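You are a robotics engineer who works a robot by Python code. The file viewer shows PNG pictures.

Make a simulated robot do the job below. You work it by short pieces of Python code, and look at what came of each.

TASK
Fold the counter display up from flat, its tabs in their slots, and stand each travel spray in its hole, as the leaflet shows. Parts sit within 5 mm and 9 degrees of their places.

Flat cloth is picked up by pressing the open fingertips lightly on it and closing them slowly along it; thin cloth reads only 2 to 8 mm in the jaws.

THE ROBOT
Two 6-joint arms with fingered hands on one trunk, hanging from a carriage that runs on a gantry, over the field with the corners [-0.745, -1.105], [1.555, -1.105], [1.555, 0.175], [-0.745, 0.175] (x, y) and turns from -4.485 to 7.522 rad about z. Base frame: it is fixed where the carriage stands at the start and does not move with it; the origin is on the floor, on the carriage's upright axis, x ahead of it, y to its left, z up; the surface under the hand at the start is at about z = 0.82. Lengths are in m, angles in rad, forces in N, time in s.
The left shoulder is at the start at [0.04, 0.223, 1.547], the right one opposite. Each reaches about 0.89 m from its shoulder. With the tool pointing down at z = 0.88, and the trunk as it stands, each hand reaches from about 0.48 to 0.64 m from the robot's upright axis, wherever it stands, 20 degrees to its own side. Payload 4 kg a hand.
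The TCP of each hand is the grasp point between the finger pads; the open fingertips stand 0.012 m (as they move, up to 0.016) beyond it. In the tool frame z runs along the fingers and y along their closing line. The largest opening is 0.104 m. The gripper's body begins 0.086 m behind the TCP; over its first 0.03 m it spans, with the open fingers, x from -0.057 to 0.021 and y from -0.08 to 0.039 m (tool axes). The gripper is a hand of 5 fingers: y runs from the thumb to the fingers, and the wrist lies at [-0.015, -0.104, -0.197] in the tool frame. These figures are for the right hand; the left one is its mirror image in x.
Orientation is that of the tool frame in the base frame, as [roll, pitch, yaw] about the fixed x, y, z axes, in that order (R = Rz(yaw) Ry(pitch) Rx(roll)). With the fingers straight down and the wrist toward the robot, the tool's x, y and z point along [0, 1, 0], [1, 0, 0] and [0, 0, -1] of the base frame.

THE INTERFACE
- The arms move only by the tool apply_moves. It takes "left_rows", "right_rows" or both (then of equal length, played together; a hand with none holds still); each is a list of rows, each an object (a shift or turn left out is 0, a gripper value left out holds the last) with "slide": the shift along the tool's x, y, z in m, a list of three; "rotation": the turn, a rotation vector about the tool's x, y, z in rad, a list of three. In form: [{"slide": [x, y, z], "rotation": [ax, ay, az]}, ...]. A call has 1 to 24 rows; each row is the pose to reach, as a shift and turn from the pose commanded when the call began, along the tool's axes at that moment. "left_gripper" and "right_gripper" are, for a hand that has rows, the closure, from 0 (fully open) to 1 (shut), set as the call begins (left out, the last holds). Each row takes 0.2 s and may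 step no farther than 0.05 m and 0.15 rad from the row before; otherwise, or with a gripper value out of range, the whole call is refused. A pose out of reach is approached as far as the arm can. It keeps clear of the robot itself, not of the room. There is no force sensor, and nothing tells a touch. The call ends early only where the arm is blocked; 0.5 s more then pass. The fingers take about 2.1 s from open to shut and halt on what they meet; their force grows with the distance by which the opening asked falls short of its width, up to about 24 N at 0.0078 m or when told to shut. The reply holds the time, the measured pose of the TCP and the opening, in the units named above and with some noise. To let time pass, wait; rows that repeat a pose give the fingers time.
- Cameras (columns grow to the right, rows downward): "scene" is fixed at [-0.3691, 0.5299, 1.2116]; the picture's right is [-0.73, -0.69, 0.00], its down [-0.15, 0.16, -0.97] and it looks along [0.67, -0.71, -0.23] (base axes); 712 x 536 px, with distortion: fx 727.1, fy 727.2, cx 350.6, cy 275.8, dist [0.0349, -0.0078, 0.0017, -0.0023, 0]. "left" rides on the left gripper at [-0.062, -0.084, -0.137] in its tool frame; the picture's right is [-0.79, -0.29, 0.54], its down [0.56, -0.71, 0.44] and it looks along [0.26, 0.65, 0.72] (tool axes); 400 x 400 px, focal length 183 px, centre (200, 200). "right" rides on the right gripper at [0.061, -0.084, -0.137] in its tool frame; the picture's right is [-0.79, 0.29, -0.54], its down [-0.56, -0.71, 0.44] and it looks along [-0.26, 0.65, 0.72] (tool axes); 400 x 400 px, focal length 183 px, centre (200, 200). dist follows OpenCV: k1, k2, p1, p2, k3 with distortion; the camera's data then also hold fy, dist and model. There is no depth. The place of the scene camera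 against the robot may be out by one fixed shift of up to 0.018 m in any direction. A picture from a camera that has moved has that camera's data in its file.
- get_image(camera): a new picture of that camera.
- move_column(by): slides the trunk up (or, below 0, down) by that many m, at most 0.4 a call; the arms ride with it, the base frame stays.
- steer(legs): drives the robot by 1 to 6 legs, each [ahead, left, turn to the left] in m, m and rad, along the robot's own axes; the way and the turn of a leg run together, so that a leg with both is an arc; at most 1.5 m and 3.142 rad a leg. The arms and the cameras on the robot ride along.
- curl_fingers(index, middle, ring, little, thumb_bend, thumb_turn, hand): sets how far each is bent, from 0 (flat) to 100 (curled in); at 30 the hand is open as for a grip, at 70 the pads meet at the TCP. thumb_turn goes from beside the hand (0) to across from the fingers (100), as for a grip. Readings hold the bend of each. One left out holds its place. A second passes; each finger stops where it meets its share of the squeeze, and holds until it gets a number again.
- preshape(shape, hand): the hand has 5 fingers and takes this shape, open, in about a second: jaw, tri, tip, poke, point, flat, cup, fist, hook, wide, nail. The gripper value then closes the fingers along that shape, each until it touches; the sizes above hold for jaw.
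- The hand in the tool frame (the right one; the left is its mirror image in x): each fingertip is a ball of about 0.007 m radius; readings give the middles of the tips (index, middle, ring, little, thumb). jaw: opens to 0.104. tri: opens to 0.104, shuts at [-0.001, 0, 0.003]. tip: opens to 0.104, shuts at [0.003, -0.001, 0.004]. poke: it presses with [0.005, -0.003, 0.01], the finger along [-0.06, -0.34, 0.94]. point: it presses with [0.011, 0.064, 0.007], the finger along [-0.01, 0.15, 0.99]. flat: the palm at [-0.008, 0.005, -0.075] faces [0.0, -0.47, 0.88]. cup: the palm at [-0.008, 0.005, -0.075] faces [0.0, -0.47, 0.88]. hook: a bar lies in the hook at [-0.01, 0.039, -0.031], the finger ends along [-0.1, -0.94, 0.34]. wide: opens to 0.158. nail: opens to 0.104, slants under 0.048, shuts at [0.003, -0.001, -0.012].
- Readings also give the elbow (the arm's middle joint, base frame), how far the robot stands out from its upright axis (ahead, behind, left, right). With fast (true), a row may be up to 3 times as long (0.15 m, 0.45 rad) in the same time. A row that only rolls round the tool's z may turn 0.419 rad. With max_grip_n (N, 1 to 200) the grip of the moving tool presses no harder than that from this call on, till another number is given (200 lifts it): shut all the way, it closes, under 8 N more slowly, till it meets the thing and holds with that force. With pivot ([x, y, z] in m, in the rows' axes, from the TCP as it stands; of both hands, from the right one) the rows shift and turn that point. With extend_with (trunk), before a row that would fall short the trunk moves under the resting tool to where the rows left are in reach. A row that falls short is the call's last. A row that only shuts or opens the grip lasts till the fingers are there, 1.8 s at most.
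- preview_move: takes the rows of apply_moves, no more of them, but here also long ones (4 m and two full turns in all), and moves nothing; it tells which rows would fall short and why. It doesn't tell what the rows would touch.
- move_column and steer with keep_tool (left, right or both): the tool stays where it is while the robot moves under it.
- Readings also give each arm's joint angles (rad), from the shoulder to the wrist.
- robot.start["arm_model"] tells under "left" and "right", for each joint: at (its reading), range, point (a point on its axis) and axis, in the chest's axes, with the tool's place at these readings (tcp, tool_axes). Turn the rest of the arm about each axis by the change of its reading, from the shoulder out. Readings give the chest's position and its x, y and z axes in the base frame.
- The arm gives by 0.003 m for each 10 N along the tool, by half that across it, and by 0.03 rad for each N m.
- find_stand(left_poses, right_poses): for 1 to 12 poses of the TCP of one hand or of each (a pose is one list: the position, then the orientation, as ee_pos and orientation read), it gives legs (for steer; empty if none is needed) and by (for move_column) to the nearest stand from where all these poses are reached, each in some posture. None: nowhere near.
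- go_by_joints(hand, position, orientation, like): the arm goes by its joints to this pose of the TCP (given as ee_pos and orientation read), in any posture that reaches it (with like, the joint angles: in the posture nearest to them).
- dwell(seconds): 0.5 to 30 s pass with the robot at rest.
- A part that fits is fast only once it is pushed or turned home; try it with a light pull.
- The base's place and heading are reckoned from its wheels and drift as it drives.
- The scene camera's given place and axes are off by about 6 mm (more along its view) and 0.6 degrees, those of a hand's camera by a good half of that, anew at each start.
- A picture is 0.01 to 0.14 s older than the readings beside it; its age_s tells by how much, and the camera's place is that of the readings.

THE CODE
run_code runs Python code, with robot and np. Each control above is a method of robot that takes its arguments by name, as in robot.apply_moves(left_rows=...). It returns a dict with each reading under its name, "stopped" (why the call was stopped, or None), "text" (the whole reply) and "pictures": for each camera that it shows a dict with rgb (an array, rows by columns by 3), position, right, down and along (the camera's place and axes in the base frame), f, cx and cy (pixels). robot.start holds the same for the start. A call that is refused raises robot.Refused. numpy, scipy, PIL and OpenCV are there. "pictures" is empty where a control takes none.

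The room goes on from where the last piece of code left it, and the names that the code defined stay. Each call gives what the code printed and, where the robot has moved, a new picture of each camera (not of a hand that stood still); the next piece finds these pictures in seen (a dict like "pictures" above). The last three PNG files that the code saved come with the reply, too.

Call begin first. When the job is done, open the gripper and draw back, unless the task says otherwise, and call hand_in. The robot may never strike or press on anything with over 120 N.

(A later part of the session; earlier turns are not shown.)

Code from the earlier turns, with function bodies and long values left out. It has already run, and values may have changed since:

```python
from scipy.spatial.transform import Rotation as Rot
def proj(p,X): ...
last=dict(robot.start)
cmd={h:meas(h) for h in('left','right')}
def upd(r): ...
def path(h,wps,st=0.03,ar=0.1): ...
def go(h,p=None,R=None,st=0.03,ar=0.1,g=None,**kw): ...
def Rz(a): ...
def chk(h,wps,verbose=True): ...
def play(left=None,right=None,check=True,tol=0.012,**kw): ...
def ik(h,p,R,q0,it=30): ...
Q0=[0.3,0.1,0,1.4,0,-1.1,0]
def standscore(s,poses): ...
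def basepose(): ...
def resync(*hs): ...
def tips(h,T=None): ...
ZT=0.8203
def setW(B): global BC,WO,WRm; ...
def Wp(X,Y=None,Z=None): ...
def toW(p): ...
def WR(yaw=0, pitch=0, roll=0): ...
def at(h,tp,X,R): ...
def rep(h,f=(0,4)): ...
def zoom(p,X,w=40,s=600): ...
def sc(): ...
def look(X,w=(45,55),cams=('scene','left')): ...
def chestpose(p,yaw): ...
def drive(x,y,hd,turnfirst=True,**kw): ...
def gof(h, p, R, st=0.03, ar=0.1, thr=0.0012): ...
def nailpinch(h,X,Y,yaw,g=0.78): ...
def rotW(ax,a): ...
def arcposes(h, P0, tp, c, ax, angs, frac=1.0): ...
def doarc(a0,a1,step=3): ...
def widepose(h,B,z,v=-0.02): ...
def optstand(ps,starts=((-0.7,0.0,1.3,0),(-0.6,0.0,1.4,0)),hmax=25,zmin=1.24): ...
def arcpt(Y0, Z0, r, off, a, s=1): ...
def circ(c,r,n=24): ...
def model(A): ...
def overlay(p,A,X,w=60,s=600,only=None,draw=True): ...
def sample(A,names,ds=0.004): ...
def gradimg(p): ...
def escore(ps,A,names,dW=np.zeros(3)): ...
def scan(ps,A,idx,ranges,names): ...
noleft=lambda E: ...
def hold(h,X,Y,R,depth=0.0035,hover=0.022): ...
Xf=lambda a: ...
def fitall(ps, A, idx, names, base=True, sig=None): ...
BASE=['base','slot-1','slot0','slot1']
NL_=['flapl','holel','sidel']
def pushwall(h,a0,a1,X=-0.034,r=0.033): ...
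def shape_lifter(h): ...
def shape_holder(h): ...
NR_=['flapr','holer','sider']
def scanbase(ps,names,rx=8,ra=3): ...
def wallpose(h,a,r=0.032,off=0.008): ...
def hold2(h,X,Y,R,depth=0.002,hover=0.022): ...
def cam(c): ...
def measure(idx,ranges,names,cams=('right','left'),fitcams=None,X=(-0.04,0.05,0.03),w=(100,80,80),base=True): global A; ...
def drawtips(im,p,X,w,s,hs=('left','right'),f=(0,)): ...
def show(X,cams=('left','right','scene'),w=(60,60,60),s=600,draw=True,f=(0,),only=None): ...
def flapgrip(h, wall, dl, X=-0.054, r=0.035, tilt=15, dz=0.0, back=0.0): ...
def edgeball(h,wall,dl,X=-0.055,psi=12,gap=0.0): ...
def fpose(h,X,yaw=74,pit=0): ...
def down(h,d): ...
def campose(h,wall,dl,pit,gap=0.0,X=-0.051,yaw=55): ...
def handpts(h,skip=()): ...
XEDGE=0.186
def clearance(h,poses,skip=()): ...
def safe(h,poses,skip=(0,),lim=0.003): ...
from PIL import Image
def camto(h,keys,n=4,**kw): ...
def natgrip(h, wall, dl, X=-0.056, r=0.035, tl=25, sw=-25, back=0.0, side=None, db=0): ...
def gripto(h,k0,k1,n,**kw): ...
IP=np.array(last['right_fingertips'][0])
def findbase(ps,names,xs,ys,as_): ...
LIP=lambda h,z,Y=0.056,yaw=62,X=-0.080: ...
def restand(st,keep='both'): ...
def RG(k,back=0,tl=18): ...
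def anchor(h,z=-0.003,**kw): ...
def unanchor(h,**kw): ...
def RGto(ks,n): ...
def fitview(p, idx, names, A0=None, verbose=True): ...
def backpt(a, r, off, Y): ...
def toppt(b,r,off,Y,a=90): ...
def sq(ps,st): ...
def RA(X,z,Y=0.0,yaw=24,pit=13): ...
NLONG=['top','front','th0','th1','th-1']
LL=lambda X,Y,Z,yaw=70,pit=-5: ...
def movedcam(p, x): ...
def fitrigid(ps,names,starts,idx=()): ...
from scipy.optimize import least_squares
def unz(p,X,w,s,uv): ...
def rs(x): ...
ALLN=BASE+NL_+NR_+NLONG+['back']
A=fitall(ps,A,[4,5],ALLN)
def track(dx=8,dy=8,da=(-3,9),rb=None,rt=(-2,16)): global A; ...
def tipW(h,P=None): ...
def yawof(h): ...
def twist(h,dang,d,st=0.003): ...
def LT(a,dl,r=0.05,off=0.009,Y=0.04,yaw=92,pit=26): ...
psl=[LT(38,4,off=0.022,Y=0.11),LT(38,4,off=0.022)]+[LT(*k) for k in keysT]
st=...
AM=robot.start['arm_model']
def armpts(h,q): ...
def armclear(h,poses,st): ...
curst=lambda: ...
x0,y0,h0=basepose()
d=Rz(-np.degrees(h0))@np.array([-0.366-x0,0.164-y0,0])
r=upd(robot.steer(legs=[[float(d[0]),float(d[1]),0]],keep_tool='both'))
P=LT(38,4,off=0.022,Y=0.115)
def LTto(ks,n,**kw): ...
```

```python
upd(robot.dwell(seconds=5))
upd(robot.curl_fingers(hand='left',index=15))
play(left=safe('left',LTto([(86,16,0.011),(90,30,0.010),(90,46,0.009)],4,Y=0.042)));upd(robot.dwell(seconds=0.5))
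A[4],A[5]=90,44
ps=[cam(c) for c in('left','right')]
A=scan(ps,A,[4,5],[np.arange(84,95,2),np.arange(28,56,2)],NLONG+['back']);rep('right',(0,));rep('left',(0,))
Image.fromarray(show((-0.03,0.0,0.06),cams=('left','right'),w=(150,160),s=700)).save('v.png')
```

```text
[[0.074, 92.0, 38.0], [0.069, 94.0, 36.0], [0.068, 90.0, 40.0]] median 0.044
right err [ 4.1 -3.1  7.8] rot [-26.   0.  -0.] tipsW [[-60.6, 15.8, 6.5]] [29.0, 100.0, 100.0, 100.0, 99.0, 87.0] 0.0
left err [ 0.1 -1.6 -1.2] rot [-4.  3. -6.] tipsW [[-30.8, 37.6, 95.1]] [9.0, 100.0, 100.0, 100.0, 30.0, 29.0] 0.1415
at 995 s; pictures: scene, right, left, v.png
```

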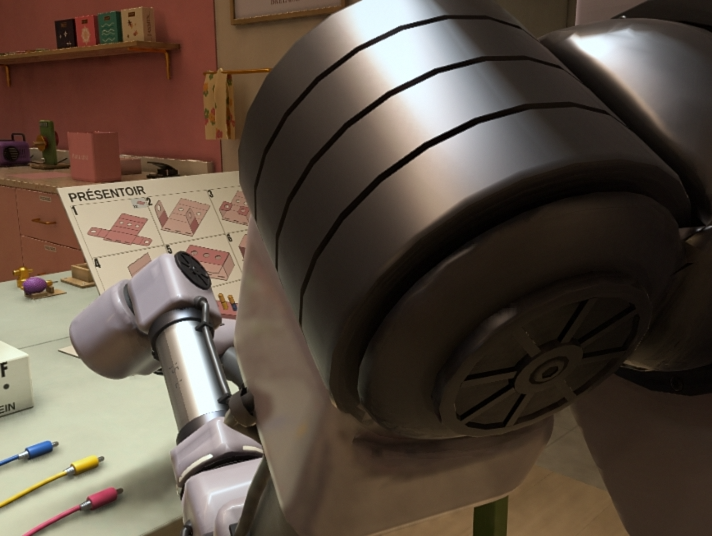

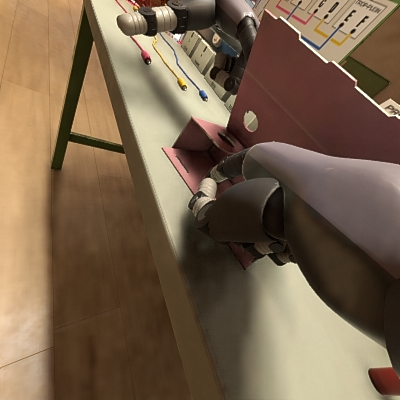

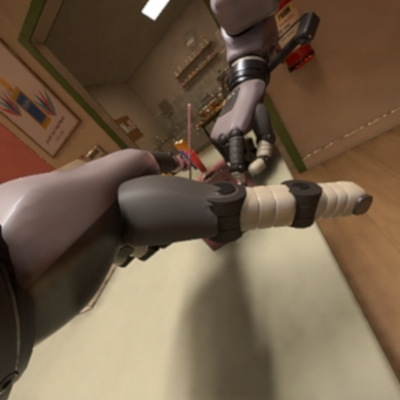

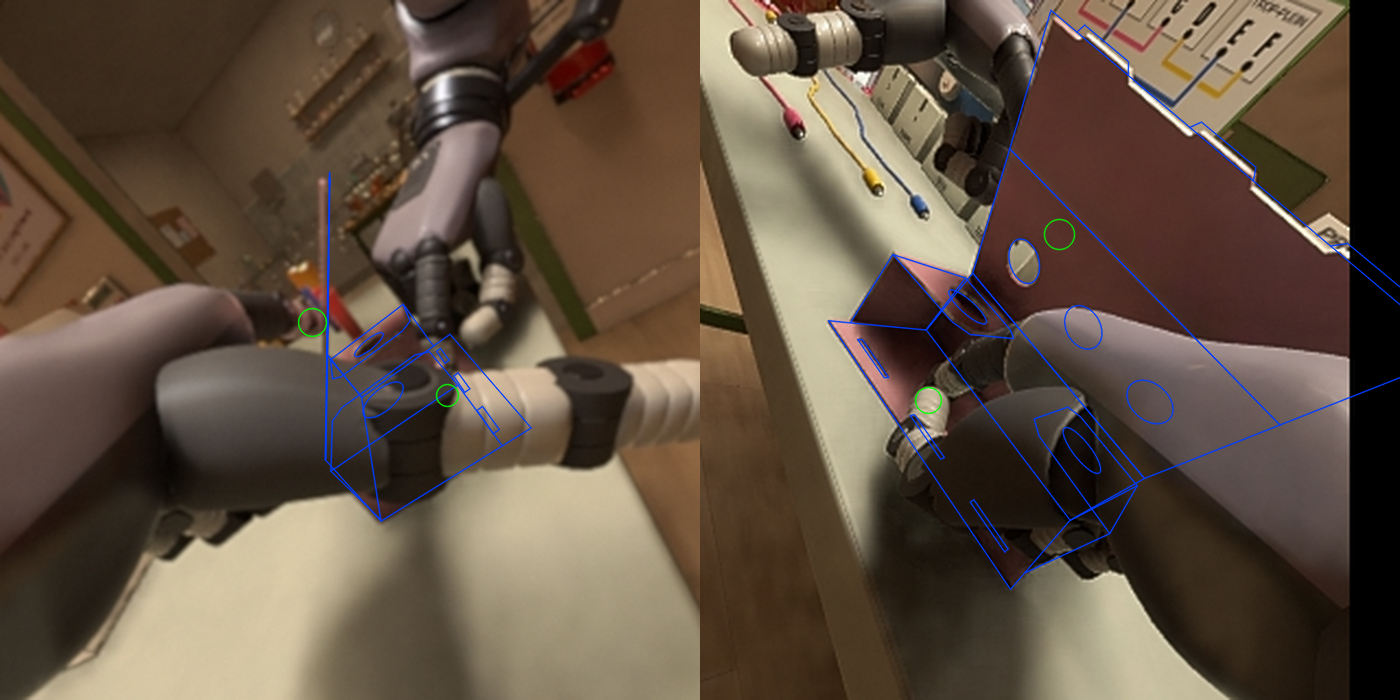

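```python
play(left=safe('left',LTto([(90,46,0.009),(90,64,0.007)],6,Y=0.042)));upd(robot.dwell(seconds=0.5))
ps=[cam(c) for c in('left','right')]
A=scan(ps,A,[4,5],[np.arange(86,95,2),np.arange(44,70,2)],NLONG+['back']);rep('right',(0,));rep('left',(0,))
Image.fromarray(show((-0.03,0.0,0.06),cams=('left','right'),w=(150,160),s=700)).save('v.png')
```

```text
[[0.064, 94.0, 50.0], [0.063, 90.0, 56.0], [0.062, 92.0, 52.0]] median 0.045
right err [ 4.  -3.3  7.8] rot [-26.   0.  -1.] tipsW [[-60.6, 15.6, 6.5]] [29.0, 100.0, 100.0, 100.0, 99.0, 87.0] 0.0001
left err [-1.1 -1.5  1.6] rot [-5.  2. -7.] tipsW [[-43.0, 36.7, 86.3]] [8.0, 100.0, 100.0, 100.0, 30.0, 29.0] 0.1424
at 997 s; pictures: scene, left, v.png
```

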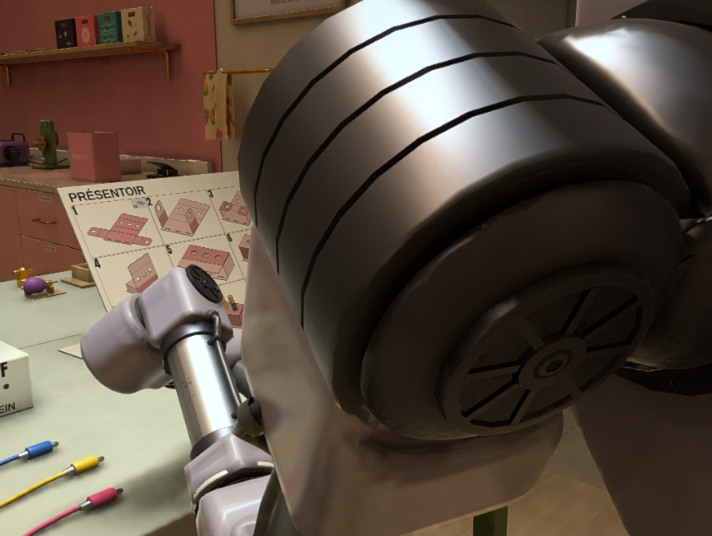

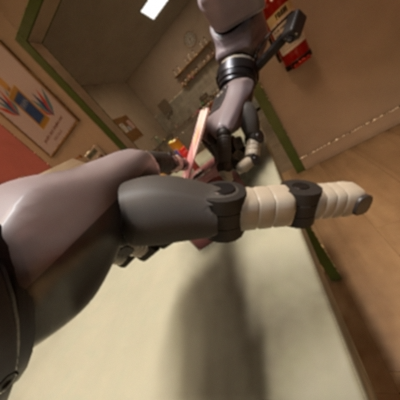

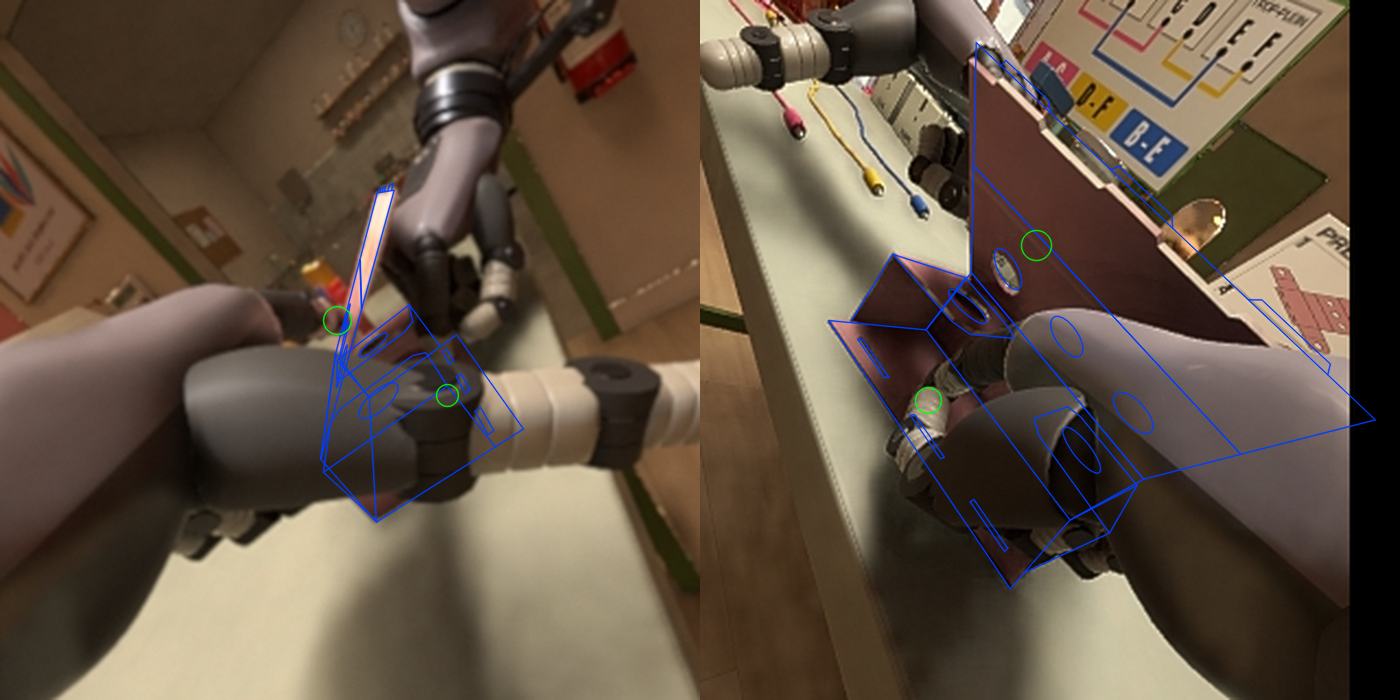

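```python
upd(robot.dwell(seconds=20));print(last['left_bend'])
yw=yawof('right');t=toW(tips('right'))[0];print(yw,t)
go('right',*RA(t[0]-0.001,0.007,Y=t[1],yaw=yw,pit=11),st=0.003,tol=0.02)
go('right',*RA(t[0]-0.004,0.012,Y=t[1]-0.001,yaw=yw,pit=11),st=0.003,tol=0.02)
go('right',*RA(-0.15,0.016,Y=t[1]-0.03,yaw=yw,pit=11),st=0.012);resync('right')
ps=[cam(c) for c in('left','right')]
findbase(ps,BASE+NL_+NR_,np.arange(-14,5,2),np.arange(-8,9,2),np.arange(-6,6.1,1.5))
A=scan(ps,A,[4,5],[np.arange(74,95,2),np.arange(40,70,2)],NLONG+['back']);A=fitall(ps,A,[4,5],ALLN);rep('left',(0,))
Image.fromarray(show((-0.03,0.0,0.05),cams=('left','right'),w=(150,130),s=700)).save('v.png')
```

```text
[17.0, 100.0, 100.0, 100.0, 33.0, 29.0]
34.84657975852402 [-0.0602  0.0159  0.0064]
right off by [ 0.0033 -0.0012  0.0028] 0.012
right off by [ 0.0038 -0.0004  0.0024] 0.013
[[0.048, -14.0, 8.0, 1.5], [0.047, 4.0, 6.0, 6.0], [0.047, 4.0, 4.0, 6.0]]
[[0.056, 86.0, 60.0], [0.056, 88.0, 58.0], [0.055, 92.0, 50.0]] median 0.033
score 0.054 A [87.  91.  88.  91.  86.5 58.5  0. ] dW [-1.4  0.3 -0.2] B [ 0.2972 -0.0887] -73.5
left err [-0.5  0.   0.2] rot [-2.  3. -3.] tipsW [[-25.8, 50.0, 95.7]] [17.0, 100.0, 100.0, 100.0, 34.0, 29.0] 0.1301
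at 1021 s; pictures: scene, right, left, v.png
```

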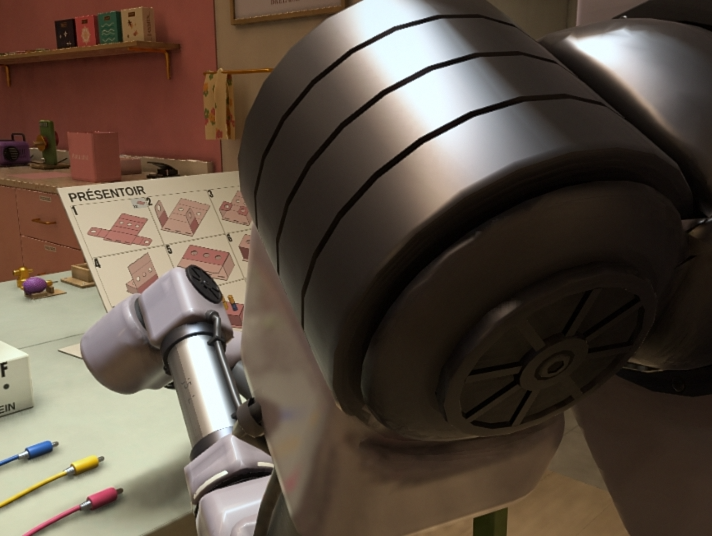

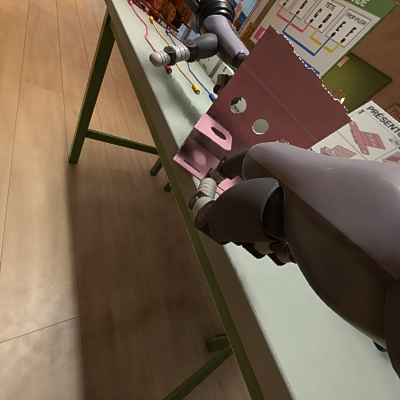

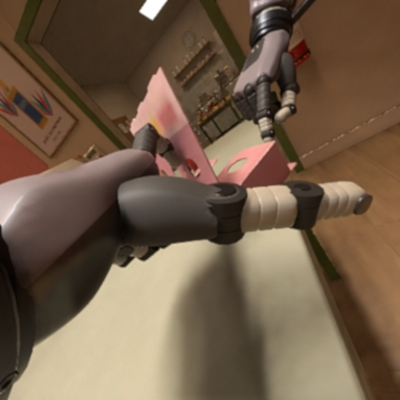

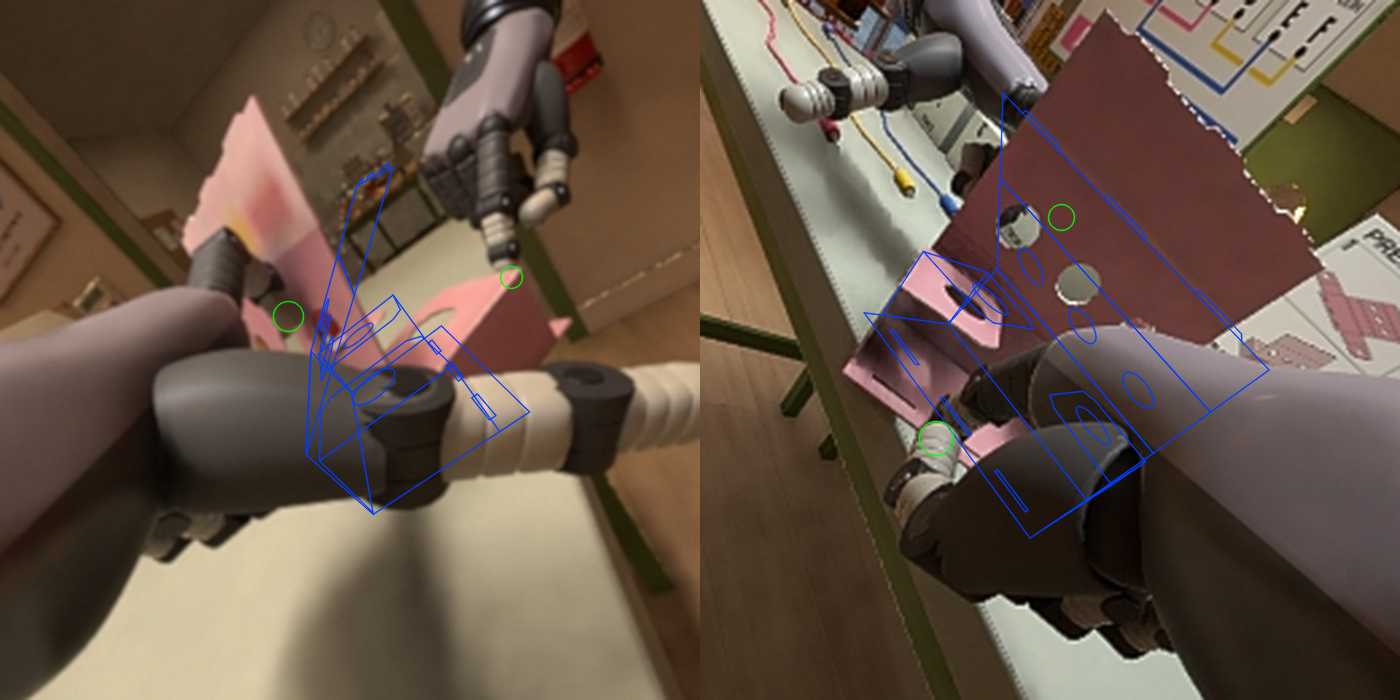

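```python
def pickfit(ps,pk,Xc,ws,s,idx,x0=None,flat=True):
    # pk: (view, function of the model -> point, crop pixel); updates W and A
    global A
    uvs=[unz(ps[i],Xc,ws[i],s,uv) for i,f,uv in pk]
    def rs(x):
        a=np.array(A,float);a[list(idx)]=x[3:];M=model(a);xx=[x[0],x[1],0,0,0,x[2]]
        return np.concatenate([proj(movedcam(ps[i],xx),Wp(f(M)))[0]-u for (i,f,_),u in zip(pk,uvs)])
    r=least_squares(rs,np.r_[0,0,0,np.array(A,float)[list(idx)]] if x0 is None else x0,loss='soft_l1');print(r.x.round(1),r.fun.round(1))
    A=np.array(A,float);A[list(idx)]=r.x[3:];o=Wp(r.x[0]*1e-3,r.x[1]*1e-3,0);setW([o[0],o[1],BC[2]+np.radians(r.x[2]),BC[3]]);print(BC[:2],np.degrees(BC[2]))
cen=lambda n:(lambda M:M[n][:-1].mean(0));pt=lambda n,i:(lambda M:M[n][i])
pk=[(1,pt('base',1),(143,370)),(1,cen('holel'),(272,300)),(1,cen('th1'),(318,227)),(1,cen('th0'),(378,284)),(1,pt('front',2),(405,10)),(1,pt('front',1),(622,268)),(1,cen('slot1'),(194,394)),
    (0,pt('front',2),(252,97)),(0,pt('front',1),(182,248)),(0,pt('sidel',1),(518,270)),(0,pt('base',1),(570,320))]
pickfit(ps,pk,(-0.03,0,0.05),(150,130),700,[4,5],np.array([-20,-10,20,75,25.]))
A=fitall(ps,A,[4,5],ALLN);print(toW(tips('left'))[0],toW(tips('right'))[0],Wp(model(A)['base']).round(3))
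Image.fromarray(show((-0.03,0.0,0.05),cams=('left','right'),w=(150,130),s=700)).save('v.png')
```

```text
[-19.8  16.9  34.2  64.8  39.3] [ 1.   1.2 -2.5  1.8  0.2 -0.1 -0.  -0.5 -0.2  0.1  0.6 -1.1  0.7 -0.5  0.6  1.6 -0.6 -1.6  2.1  1.1  0.6  0.4]
[ 0.2734 -0.0781] -39.263012900830276
score 0.082 A [87.  91.  88.  91.  66.6 36.2  0. ] dW [-1.6  0.4  0.3] B [ 0.2721 -0.0791] -38.9
[0.0155 0.0303 0.0957] [-0.1129  0.0315  0.0188] [[ 0.17  -0.086  0.821]
 [ 0.16  -0.098  0.821]
 [ 0.277 -0.193  0.821]
 [ 0.287 -0.181  0.821]]
at 1021 s; pictures: v.png
```

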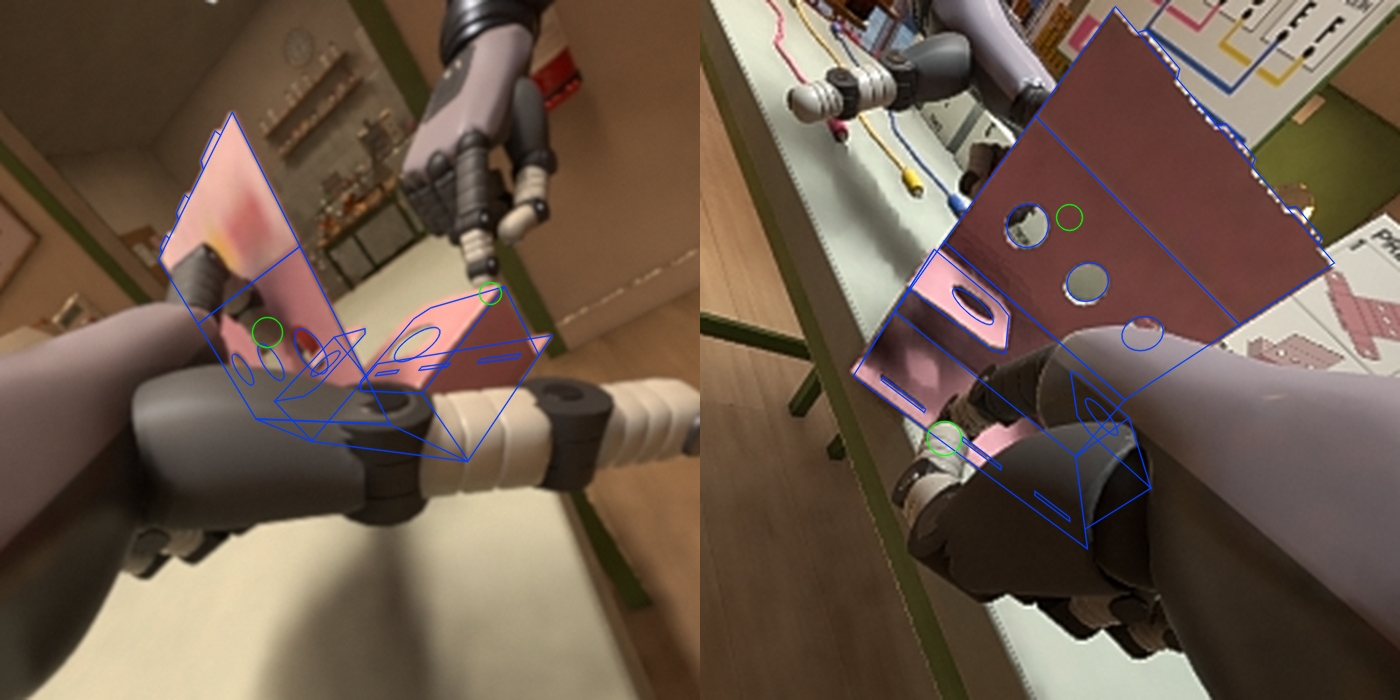

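```python
go('left',cmd['left'][0]+WRm@np.array([0.045,0.03,0.015]),st=0.012)
upd(robot.preshape(shape='point',hand='left'));upd(robot.dwell(seconds=0.5));resync('left');print(last['left_bend'],last['left_fingertips'][0])
ps=[cam(c) for c in('left','right')];A=fitall(ps,A,[4,5],ALLN)
def LP(a,dl,r=0.055,off=0.0095,Y=0.02,yaw=108,pit=6): return fpose('left',toppt(a+dl,r,off,Y,a),yaw,pit)
Bc=BC.copy();setW([BC[0]+0.035,BC[1],BC[2],BC[3]])
psl=[LP(67,36,off=0.025),LP(88,42),LP(90,90),LP(90,90,r=0.0)]
psr=[RA(-0.079,0.0,yaw=10,pit=15),RA(-0.15,0.02,yaw=10,pit=15),RA(-0.105,0.056,yaw=10,pit=10),RA(-0.065,0.06,Y=-0.03,yaw=10,pit=5)]
setW(Bc);psl.append(LP(67,36,off=0.025));psr.append(RA(-0.079,0.0,yaw=10,pit=15))
st=optstand({'left':psl,'right':psr},starts=((-0.45,0.52,1.25,-51),(-0.40,0.5,1.35,-48)),hmax=75,zmin=1.2)
sq({'left':psl,'right':psr},st)
```

```text
[29.0, 100.0, 100.0, 100.0, 98.0, 88.0] [-0.0108, 0.0627, -0.0001]
score 0.102 A [87. 91. 88. 91. 67. 37.  0.] dW [ 2.1  0.1 -0.4] B [ 0.2734 -0.0774] -39.3
margin 0.15 W [-0.482  0.502  1.293 -0.507] stand [-0.421 -0.133  1.293  0.061]
left [ 0.96 -0.02  0.    0.77  0.62 -1.31 -1.02] 0.000 m 0.19
left [ 0.78 -0.11  0.    1.07  0.52 -1.39 -0.91] 0.000 m 0.19
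left [ 0.7  -0.15  0.    1.08  0.48 -1.33 -0.94] 0.000 m 0.15
left [ 0.86 -0.06  0.    0.81  0.59 -1.25 -1.03] 0.000 m 0.22
left [ 0.79 -0.02  0.    1.09  0.6  -1.43 -0.93] 0.000 m 0.28
right [ 0.74 -0.1   0.    0.78  0.76 -1.08 -1.23] 0.000 m 0.20
right [ 0.52 -0.01  0.    1.22  0.78 -1.28 -1.1 ] 0.000 m 0.24
right [ 0.65 -0.12  0.    1.15  0.59 -1.34 -1.01] 0.000 m 0.17
right [ 0.92 -0.14  0.    0.7   0.53 -1.21 -1.05] 0.000 m 0.15
right [ 0.57 -0.12  0.    1.07  0.7  -1.18 -1.14] 0.000 m 0.15
at 1024 s; pictures: scene, left
```

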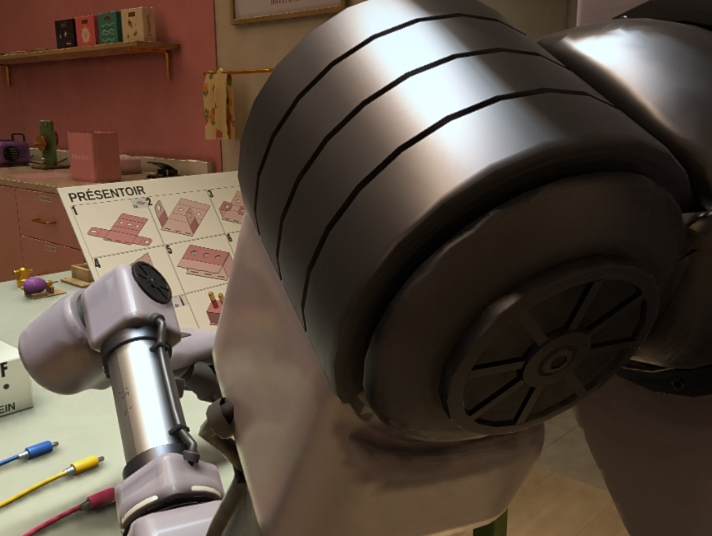

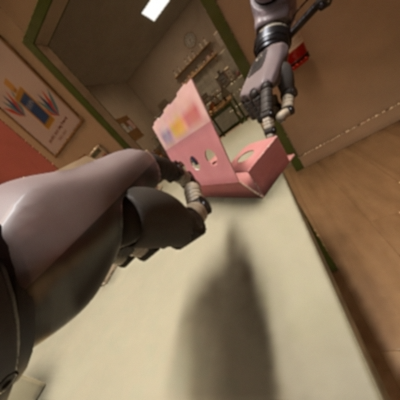

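```python
PLh=LP(67,37,off=0.04,Y=0.04,yaw=112,pit=10);PRh=RA(-0.125,0.03,yaw=8,pit=15)
mid=(-0.40,0.0,1.24,-11)
for s in(curst(),mid,st): print(np.round(s,2),[round(standscore(s,{h:[P]}),2) for h,P in(('left',cmd['left']),('left',PLh),('right',cmd['right']),('right',PRh))])
print(toW(tips('left'))[0],toW(tips('right'))[0],yawof('left'),yawof('right'))
```

```text
[ -0.37   0.16   1.17 -21.72] [np.float64(0.32), np.float64(0.08), np.float64(0.32), np.float64(0.32)]
[ -0.4    0.     1.24 -11.  ] [np.float64(0.47), np.float64(0.29), np.float64(0.09), np.float64(0.27)]
[-0.42 -0.13  1.29  0.06] [np.float64(-1.04), np.float64(0.36), np.float64(-0.05), np.float64(0.14)]
[0.0559 0.0547 0.0747] [-0.1151  0.0308  0.0189] -127.26211656765282 -0.7099023660388937
at 1024 s; pictures: none, as the robot has not moved
```

```python
go('right',cmd['right'][0]+WRm@np.array([-0.015,-0.02,0.015]))
go('left',cmd['left'][0]+WRm@np.array([0.01,0.0,0.02]))
restand(mid)
play(left=path('left',[PLh]),right=path('right',[PRh]))
restand(st)
ps=[cam(c) for c in('left','right','scene')]
findbase(ps,BASE+NL_+NR_+NLONG,np.arange(-6,7,2),np.arange(-6,7,2),np.arange(-1.5,1.6,1.5))
A=fitall(ps,A,[4,5],ALLN);print(toW(tips('left'))[0],toW(tips('right'))[0])
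Image.fromarray(show((-0.03,0.0,0.06),w=(150,130,130))).save('v.png')
```

```text
right off by [ 0.004  -0.0035  0.001 ] 0.005
None [-0.401 -0.002 -0.186]
None [-0.3995, -0.0025, 1.2383]
None [-0.422 -0.135  0.002]
None [-0.4217, -0.1355, 1.293]
[[0.151, -2.0, 0.0, 0.0], [0.15, -2.0, -2.0, 0.0], [0.149, -4.0, -2.0, 0.0]]
score 0.156 A [87.  91.  88.  91.  68.  35.2  0. ] dW [-0.8 -1.2 -0.4] B [ 0.2726 -0.0804] -39.7
[0.0464 0.0386 0.1058] [-0.1249 -0.0008  0.0299]
at 1039 s; pictures: scene, right, left, v.png
```

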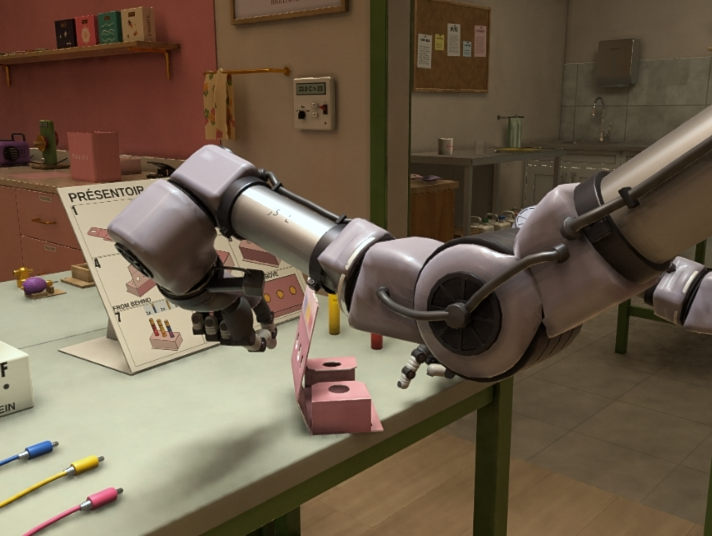

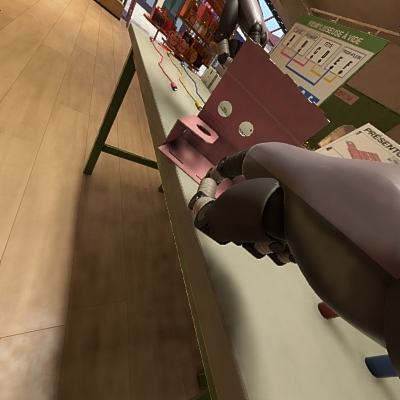

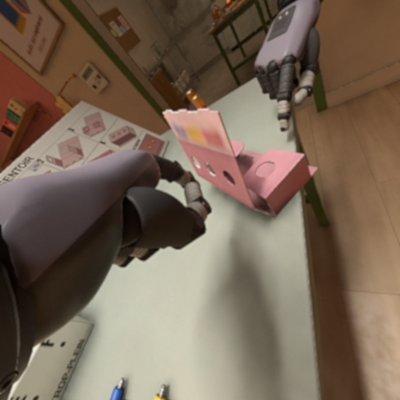

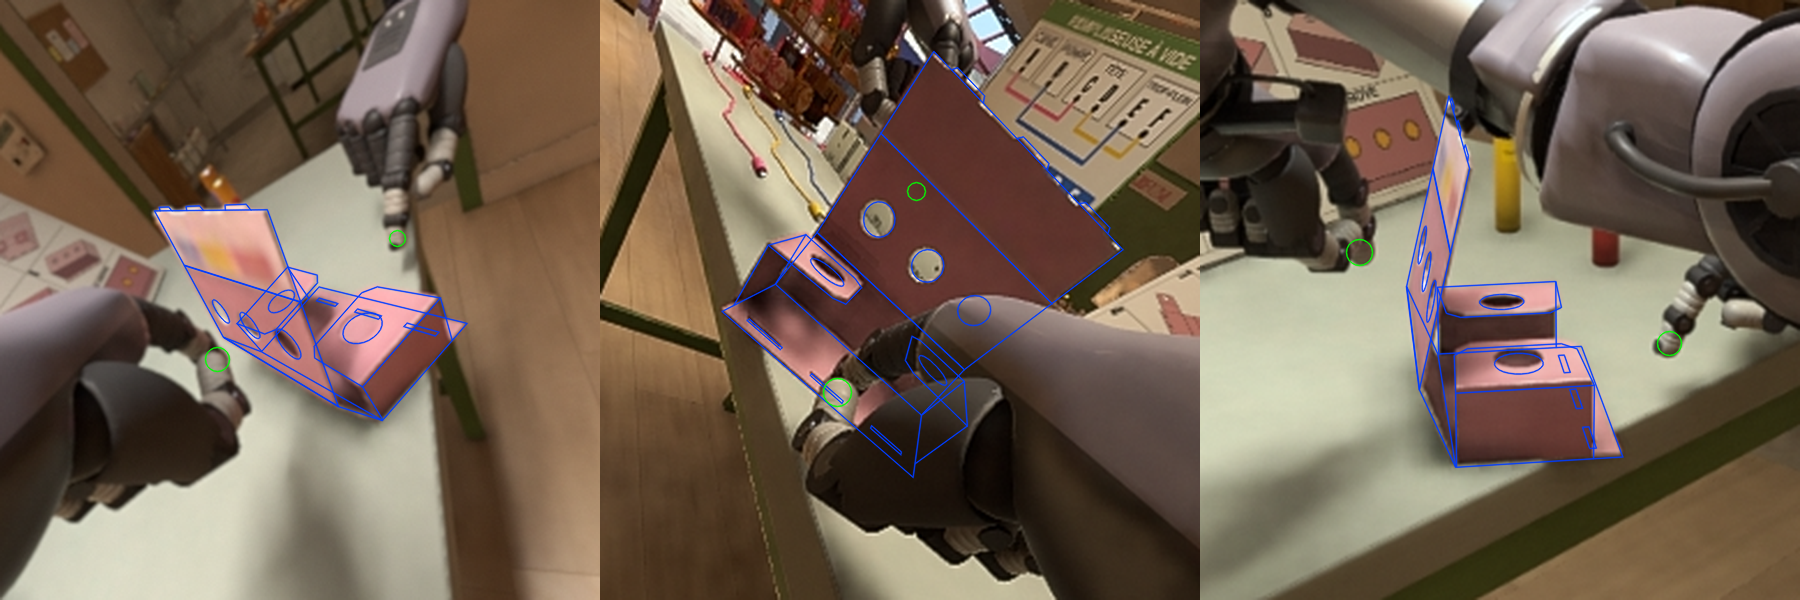

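```python
RK=dict(yaw=9,pit=15)
print(clearance('right',[RA(-0.074,0.004,**RK)],(0,)))
gof('right',*RA(-0.075,0.018,**RK),st=0.015)
go('right',*RA(-0.075,0.009,**RK),st=0.003);go('right',*RA(-0.075,0.003,**RK),st=0.002,tol=0.02);rep('right',(0,))
d=np.array([0.033,0,0])
play(right=path('right',[(cmd['right'][0]+d,None)],0.004),left=path('left',[(cmd['left'][0]+d*0.5,None)],0.002),tol=0.02);upd(robot.dwell(seconds=0.5))
setW([BC[0]+0.032,BC[1],BC[2],BC[3]])
def trk(idx=(4,5),rng=None,dx=6,da=4.5,names=None):
    global A,ps
    ps=[cam(c) for c in('left','right','scene')]
    findbase(ps,BASE+['sidel','sider'],np.arange(-dx,dx+1,2),np.arange(-dx,dx+1,2),np.arange(-da,da+.1,1.5))
    if rng: A=scan(ps,A,idx,rng,NLONG+['back'])
    A=fitall(ps,A,idx,names or ALLN);print('tips L',(toW(tips('left'))[0]*1000).round(1),'R',(toW(tips('right'))[0]*1000).round(1))
trk()
Image.fromarray(show((-0.03,0.0,0.06),w=(150,130,130))).save('v.png')
```

```text
(0.0016, 'pip1', 0)
right err [-1.3 -2.   1.5] rot [-12.   1.  -5.] tipsW [[-74.9, -1.4, 5.8]] [28.0, 100.0, 100.0, 100.0, 99.0, 87.0] 0.0
[[0.148, 0.0, 2.0, 1.5], [0.148, 0.0, 2.0, 0.0], [0.144, 0.0, 0.0, 0.0]]
score 0.158 A [87.  91.  88.  91.  67.6 36.   0. ] dW [ 0.6  0.9 -0.2] B [ 0.3027 -0.0781] -38.4
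tips L [ 37.4  47.6 108.1] R [-72.7  -1.7   5.8]
at 1045 s; pictures: scene, right, left, v.png
```

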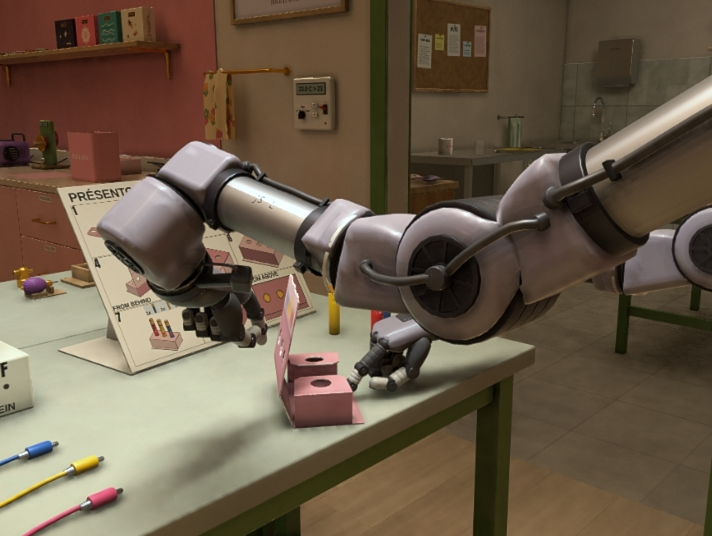

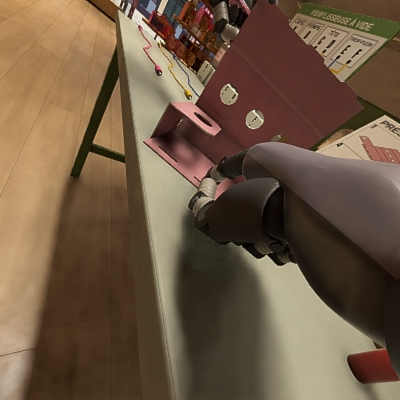

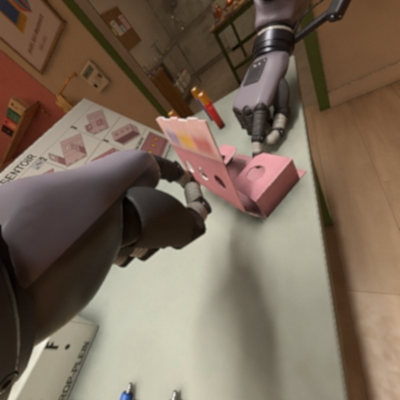

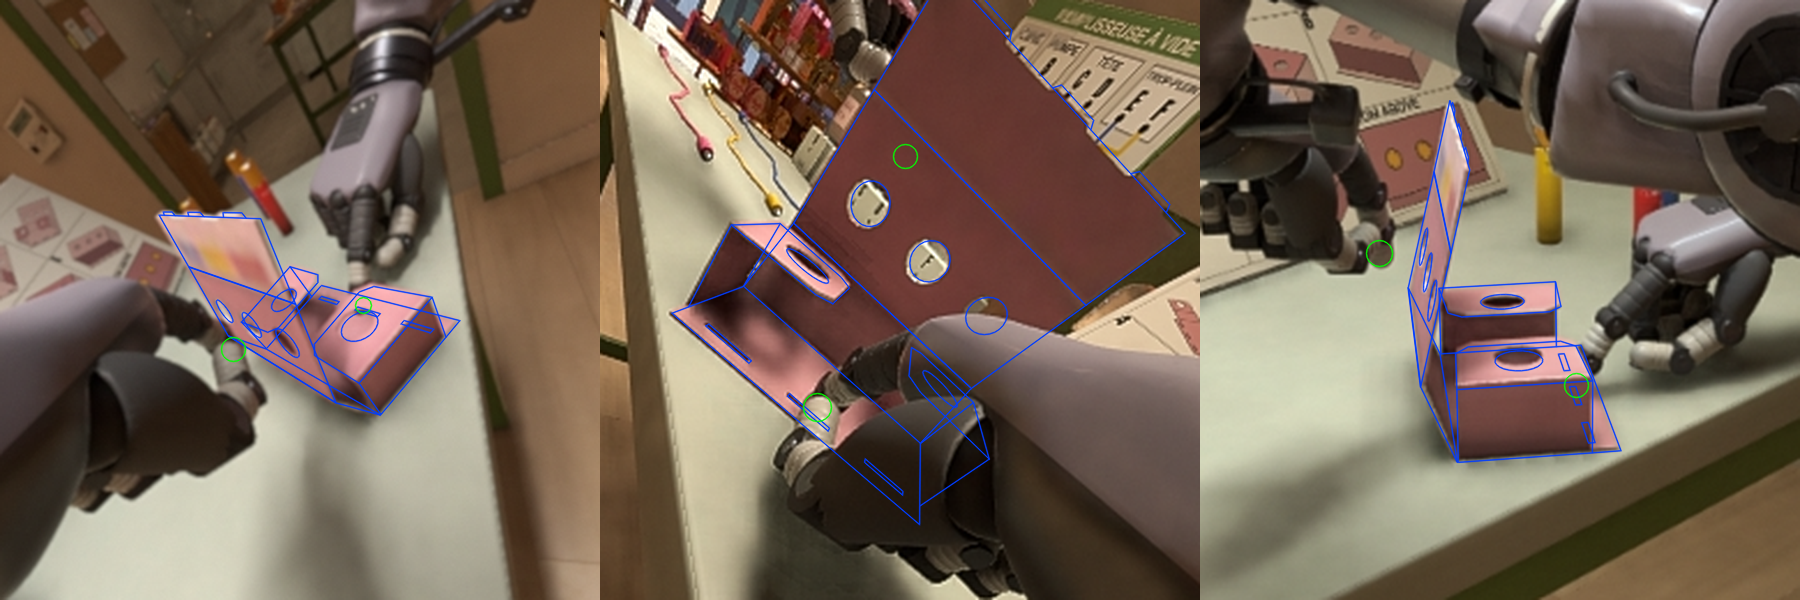

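```python
RK=dict(yaw=9,pit=11)
go('right',*RA(-0.075,-0.002,Y=-0.001,**RK),st=0.002,ar=0.03,tol=0.02);rep('right',(0,))
LK=dict(r=0.057,Y=0.0225,yaw=110,pit=7)
def LPto(ks,n,**kw):
    return [LP(*(np.array(k0,float)*(1-t)+np.array(k1,float)*t),**kw) for k0,k1 in zip(ks[:-1],ks[1:]) for t in np.linspace(0,1,n+1)[1:]]
gof('left',*LP(68,36,off=0.018,**LK),st=0.015)
pp=LPto([(68,36),(88,42),(90,66)],7,**LK);chk('left',pp[::3])
play(left=pp);upd(robot.dwell(seconds=0.5));rep('left',(0,));rep('right',(0,))
A[4],A[5]=90,64
trk(rng=[np.arange(84,95,2),np.arange(50,74,2)])
Image.fromarray(show((-0.04,0.0,0.04),w=(130,130,110))).save('v.png')
```

```text
right off by [0.0017 0.0001 0.0057] 0.028
right err [ 1.2 -1.2  6.8] rot [-26.  -3.  -6.] tipsW [[-72.5, -2.3, 6.8]] [28.0, 100.0, 100.0, 100.0, 99.0, 87.0] 0.0
left ok min margin 0.17 [ 0.71 -0.13  0.    1.15  0.52 -1.4  -0.93]
left err [ 0.  -0.9  0.2] rot [ 0.  1. -1.] tipsW [[-46.9, 20.8, 79.4]] [29.0, 100.0, 100.0, 100.0, 98.0, 88.0] 0.0001
right err [ 1.9 -1.7  6.1] rot [-27.  -1.  -3.] tipsW [[-72.0, -3.9, 5.0]] [29.0, 100.0, 100.0, 100.0, 99.0, 87.0] 0.0961
[[0.137, 0.0, 0.0, 0.0], [0.137, 0.0, -2.0, 0.0], [0.135, 2.0, 0.0, 1.5]]
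[[0.126, 90.0, 66.0], [0.123, 90.0, 64.0], [0.122, 88.0, 68.0]] median 0.090
score 0.128 A [87.  91.  88.  91.  90.2 65.6  0. ] dW [ 0.7 -0.5  0.7] B [ 0.3035 -0.0778] -37.7
tips L [-47.3  21.9  79.4] R [-72.8  -2.5   5. ]
at 1051 s; pictures: scene, right, left, v.png
```

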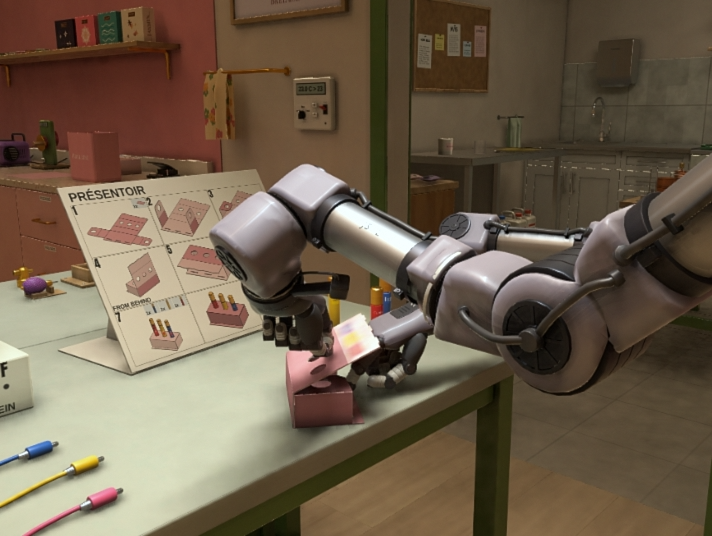

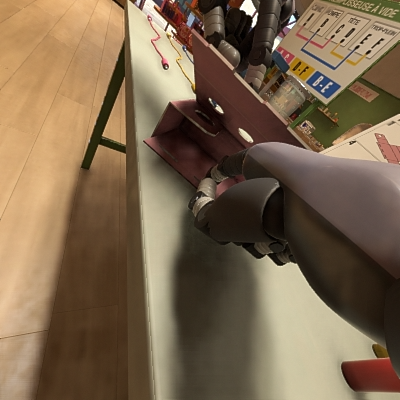

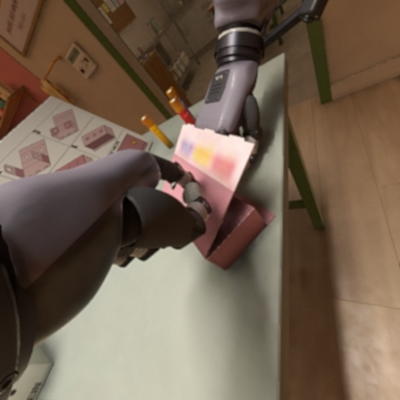

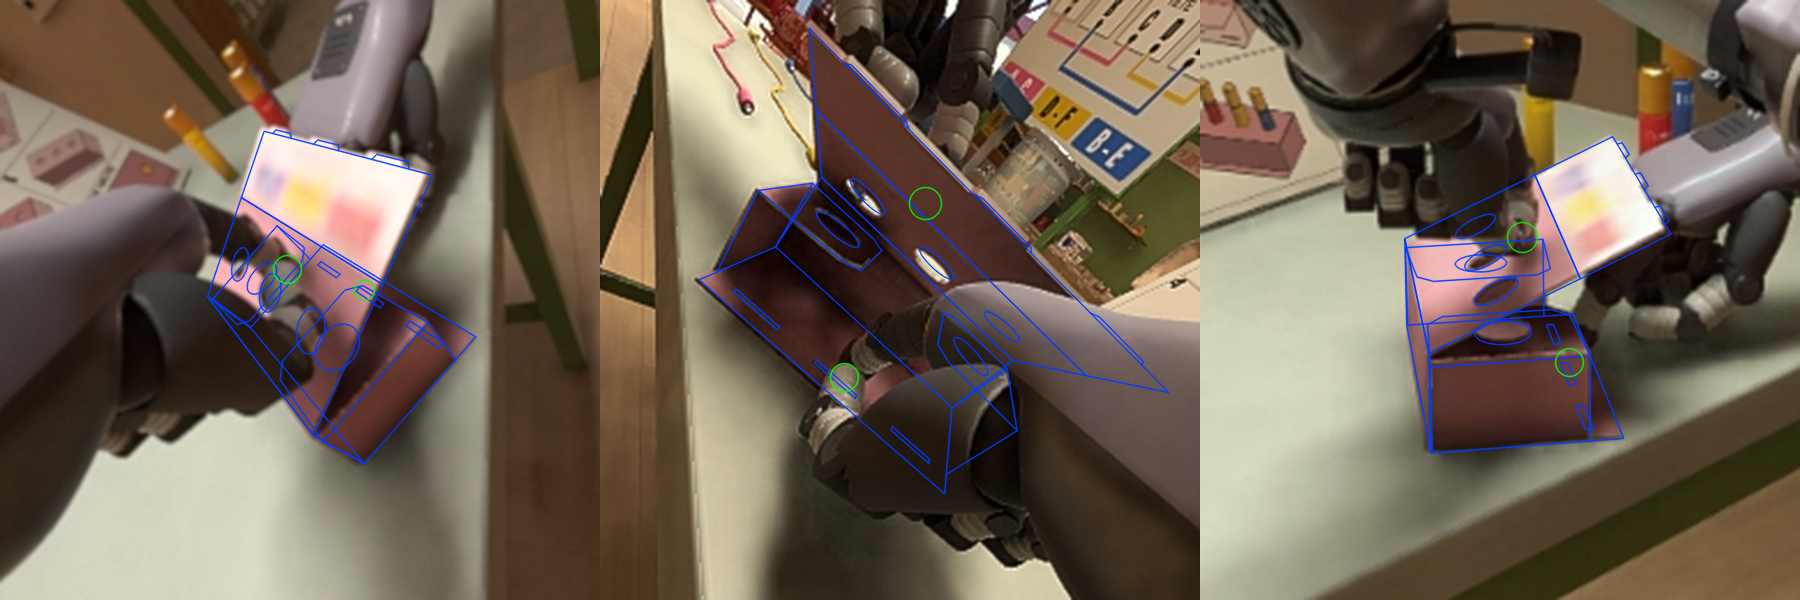

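```python
go('left',cmd['left'][0]+WRm@np.array([-0.001,0,-0.006]),st=0.002)
upd(robot.dwell(seconds=6))
go('right',*RA(-0.075,0.006,Y=-0.001,**RK),st=0.003,tol=0.02)
go('right',*RA(-0.078,0.011,Y=-0.001,**RK),st=0.003,tol=0.02)
go('right',*RA(-0.17,0.02,Y=-0.005,**RK),st=0.015);resync('right')
A[5]=72
trk(rng=[np.arange(80,95,2),np.arange(60,80,2)])
Image.fromarray(show((-0.04,0.0,0.04),w=(130,130,110))).save('v.png')
```

```text
[[0.135, -6.0, 0.0, 0.0], [0.132, -4.0, 0.0, 0.0], [0.13, -6.0, -2.0, -1.5]]
[[0.142, 90.0, 70.0], [0.141, 88.0, 72.0], [0.132, 90.0, 68.0]] median 0.102
score 0.139 A [87.  91.  88.  91.  90.4 69.3  0. ] dW [1.  0.7 0.1] B [ 0.2999 -0.0813] -37.6
tips L [-44.9  22.1  73. ] R [-164.4   -4.9   18.5]
at 1063 s; pictures: scene, right, left, v.png
```

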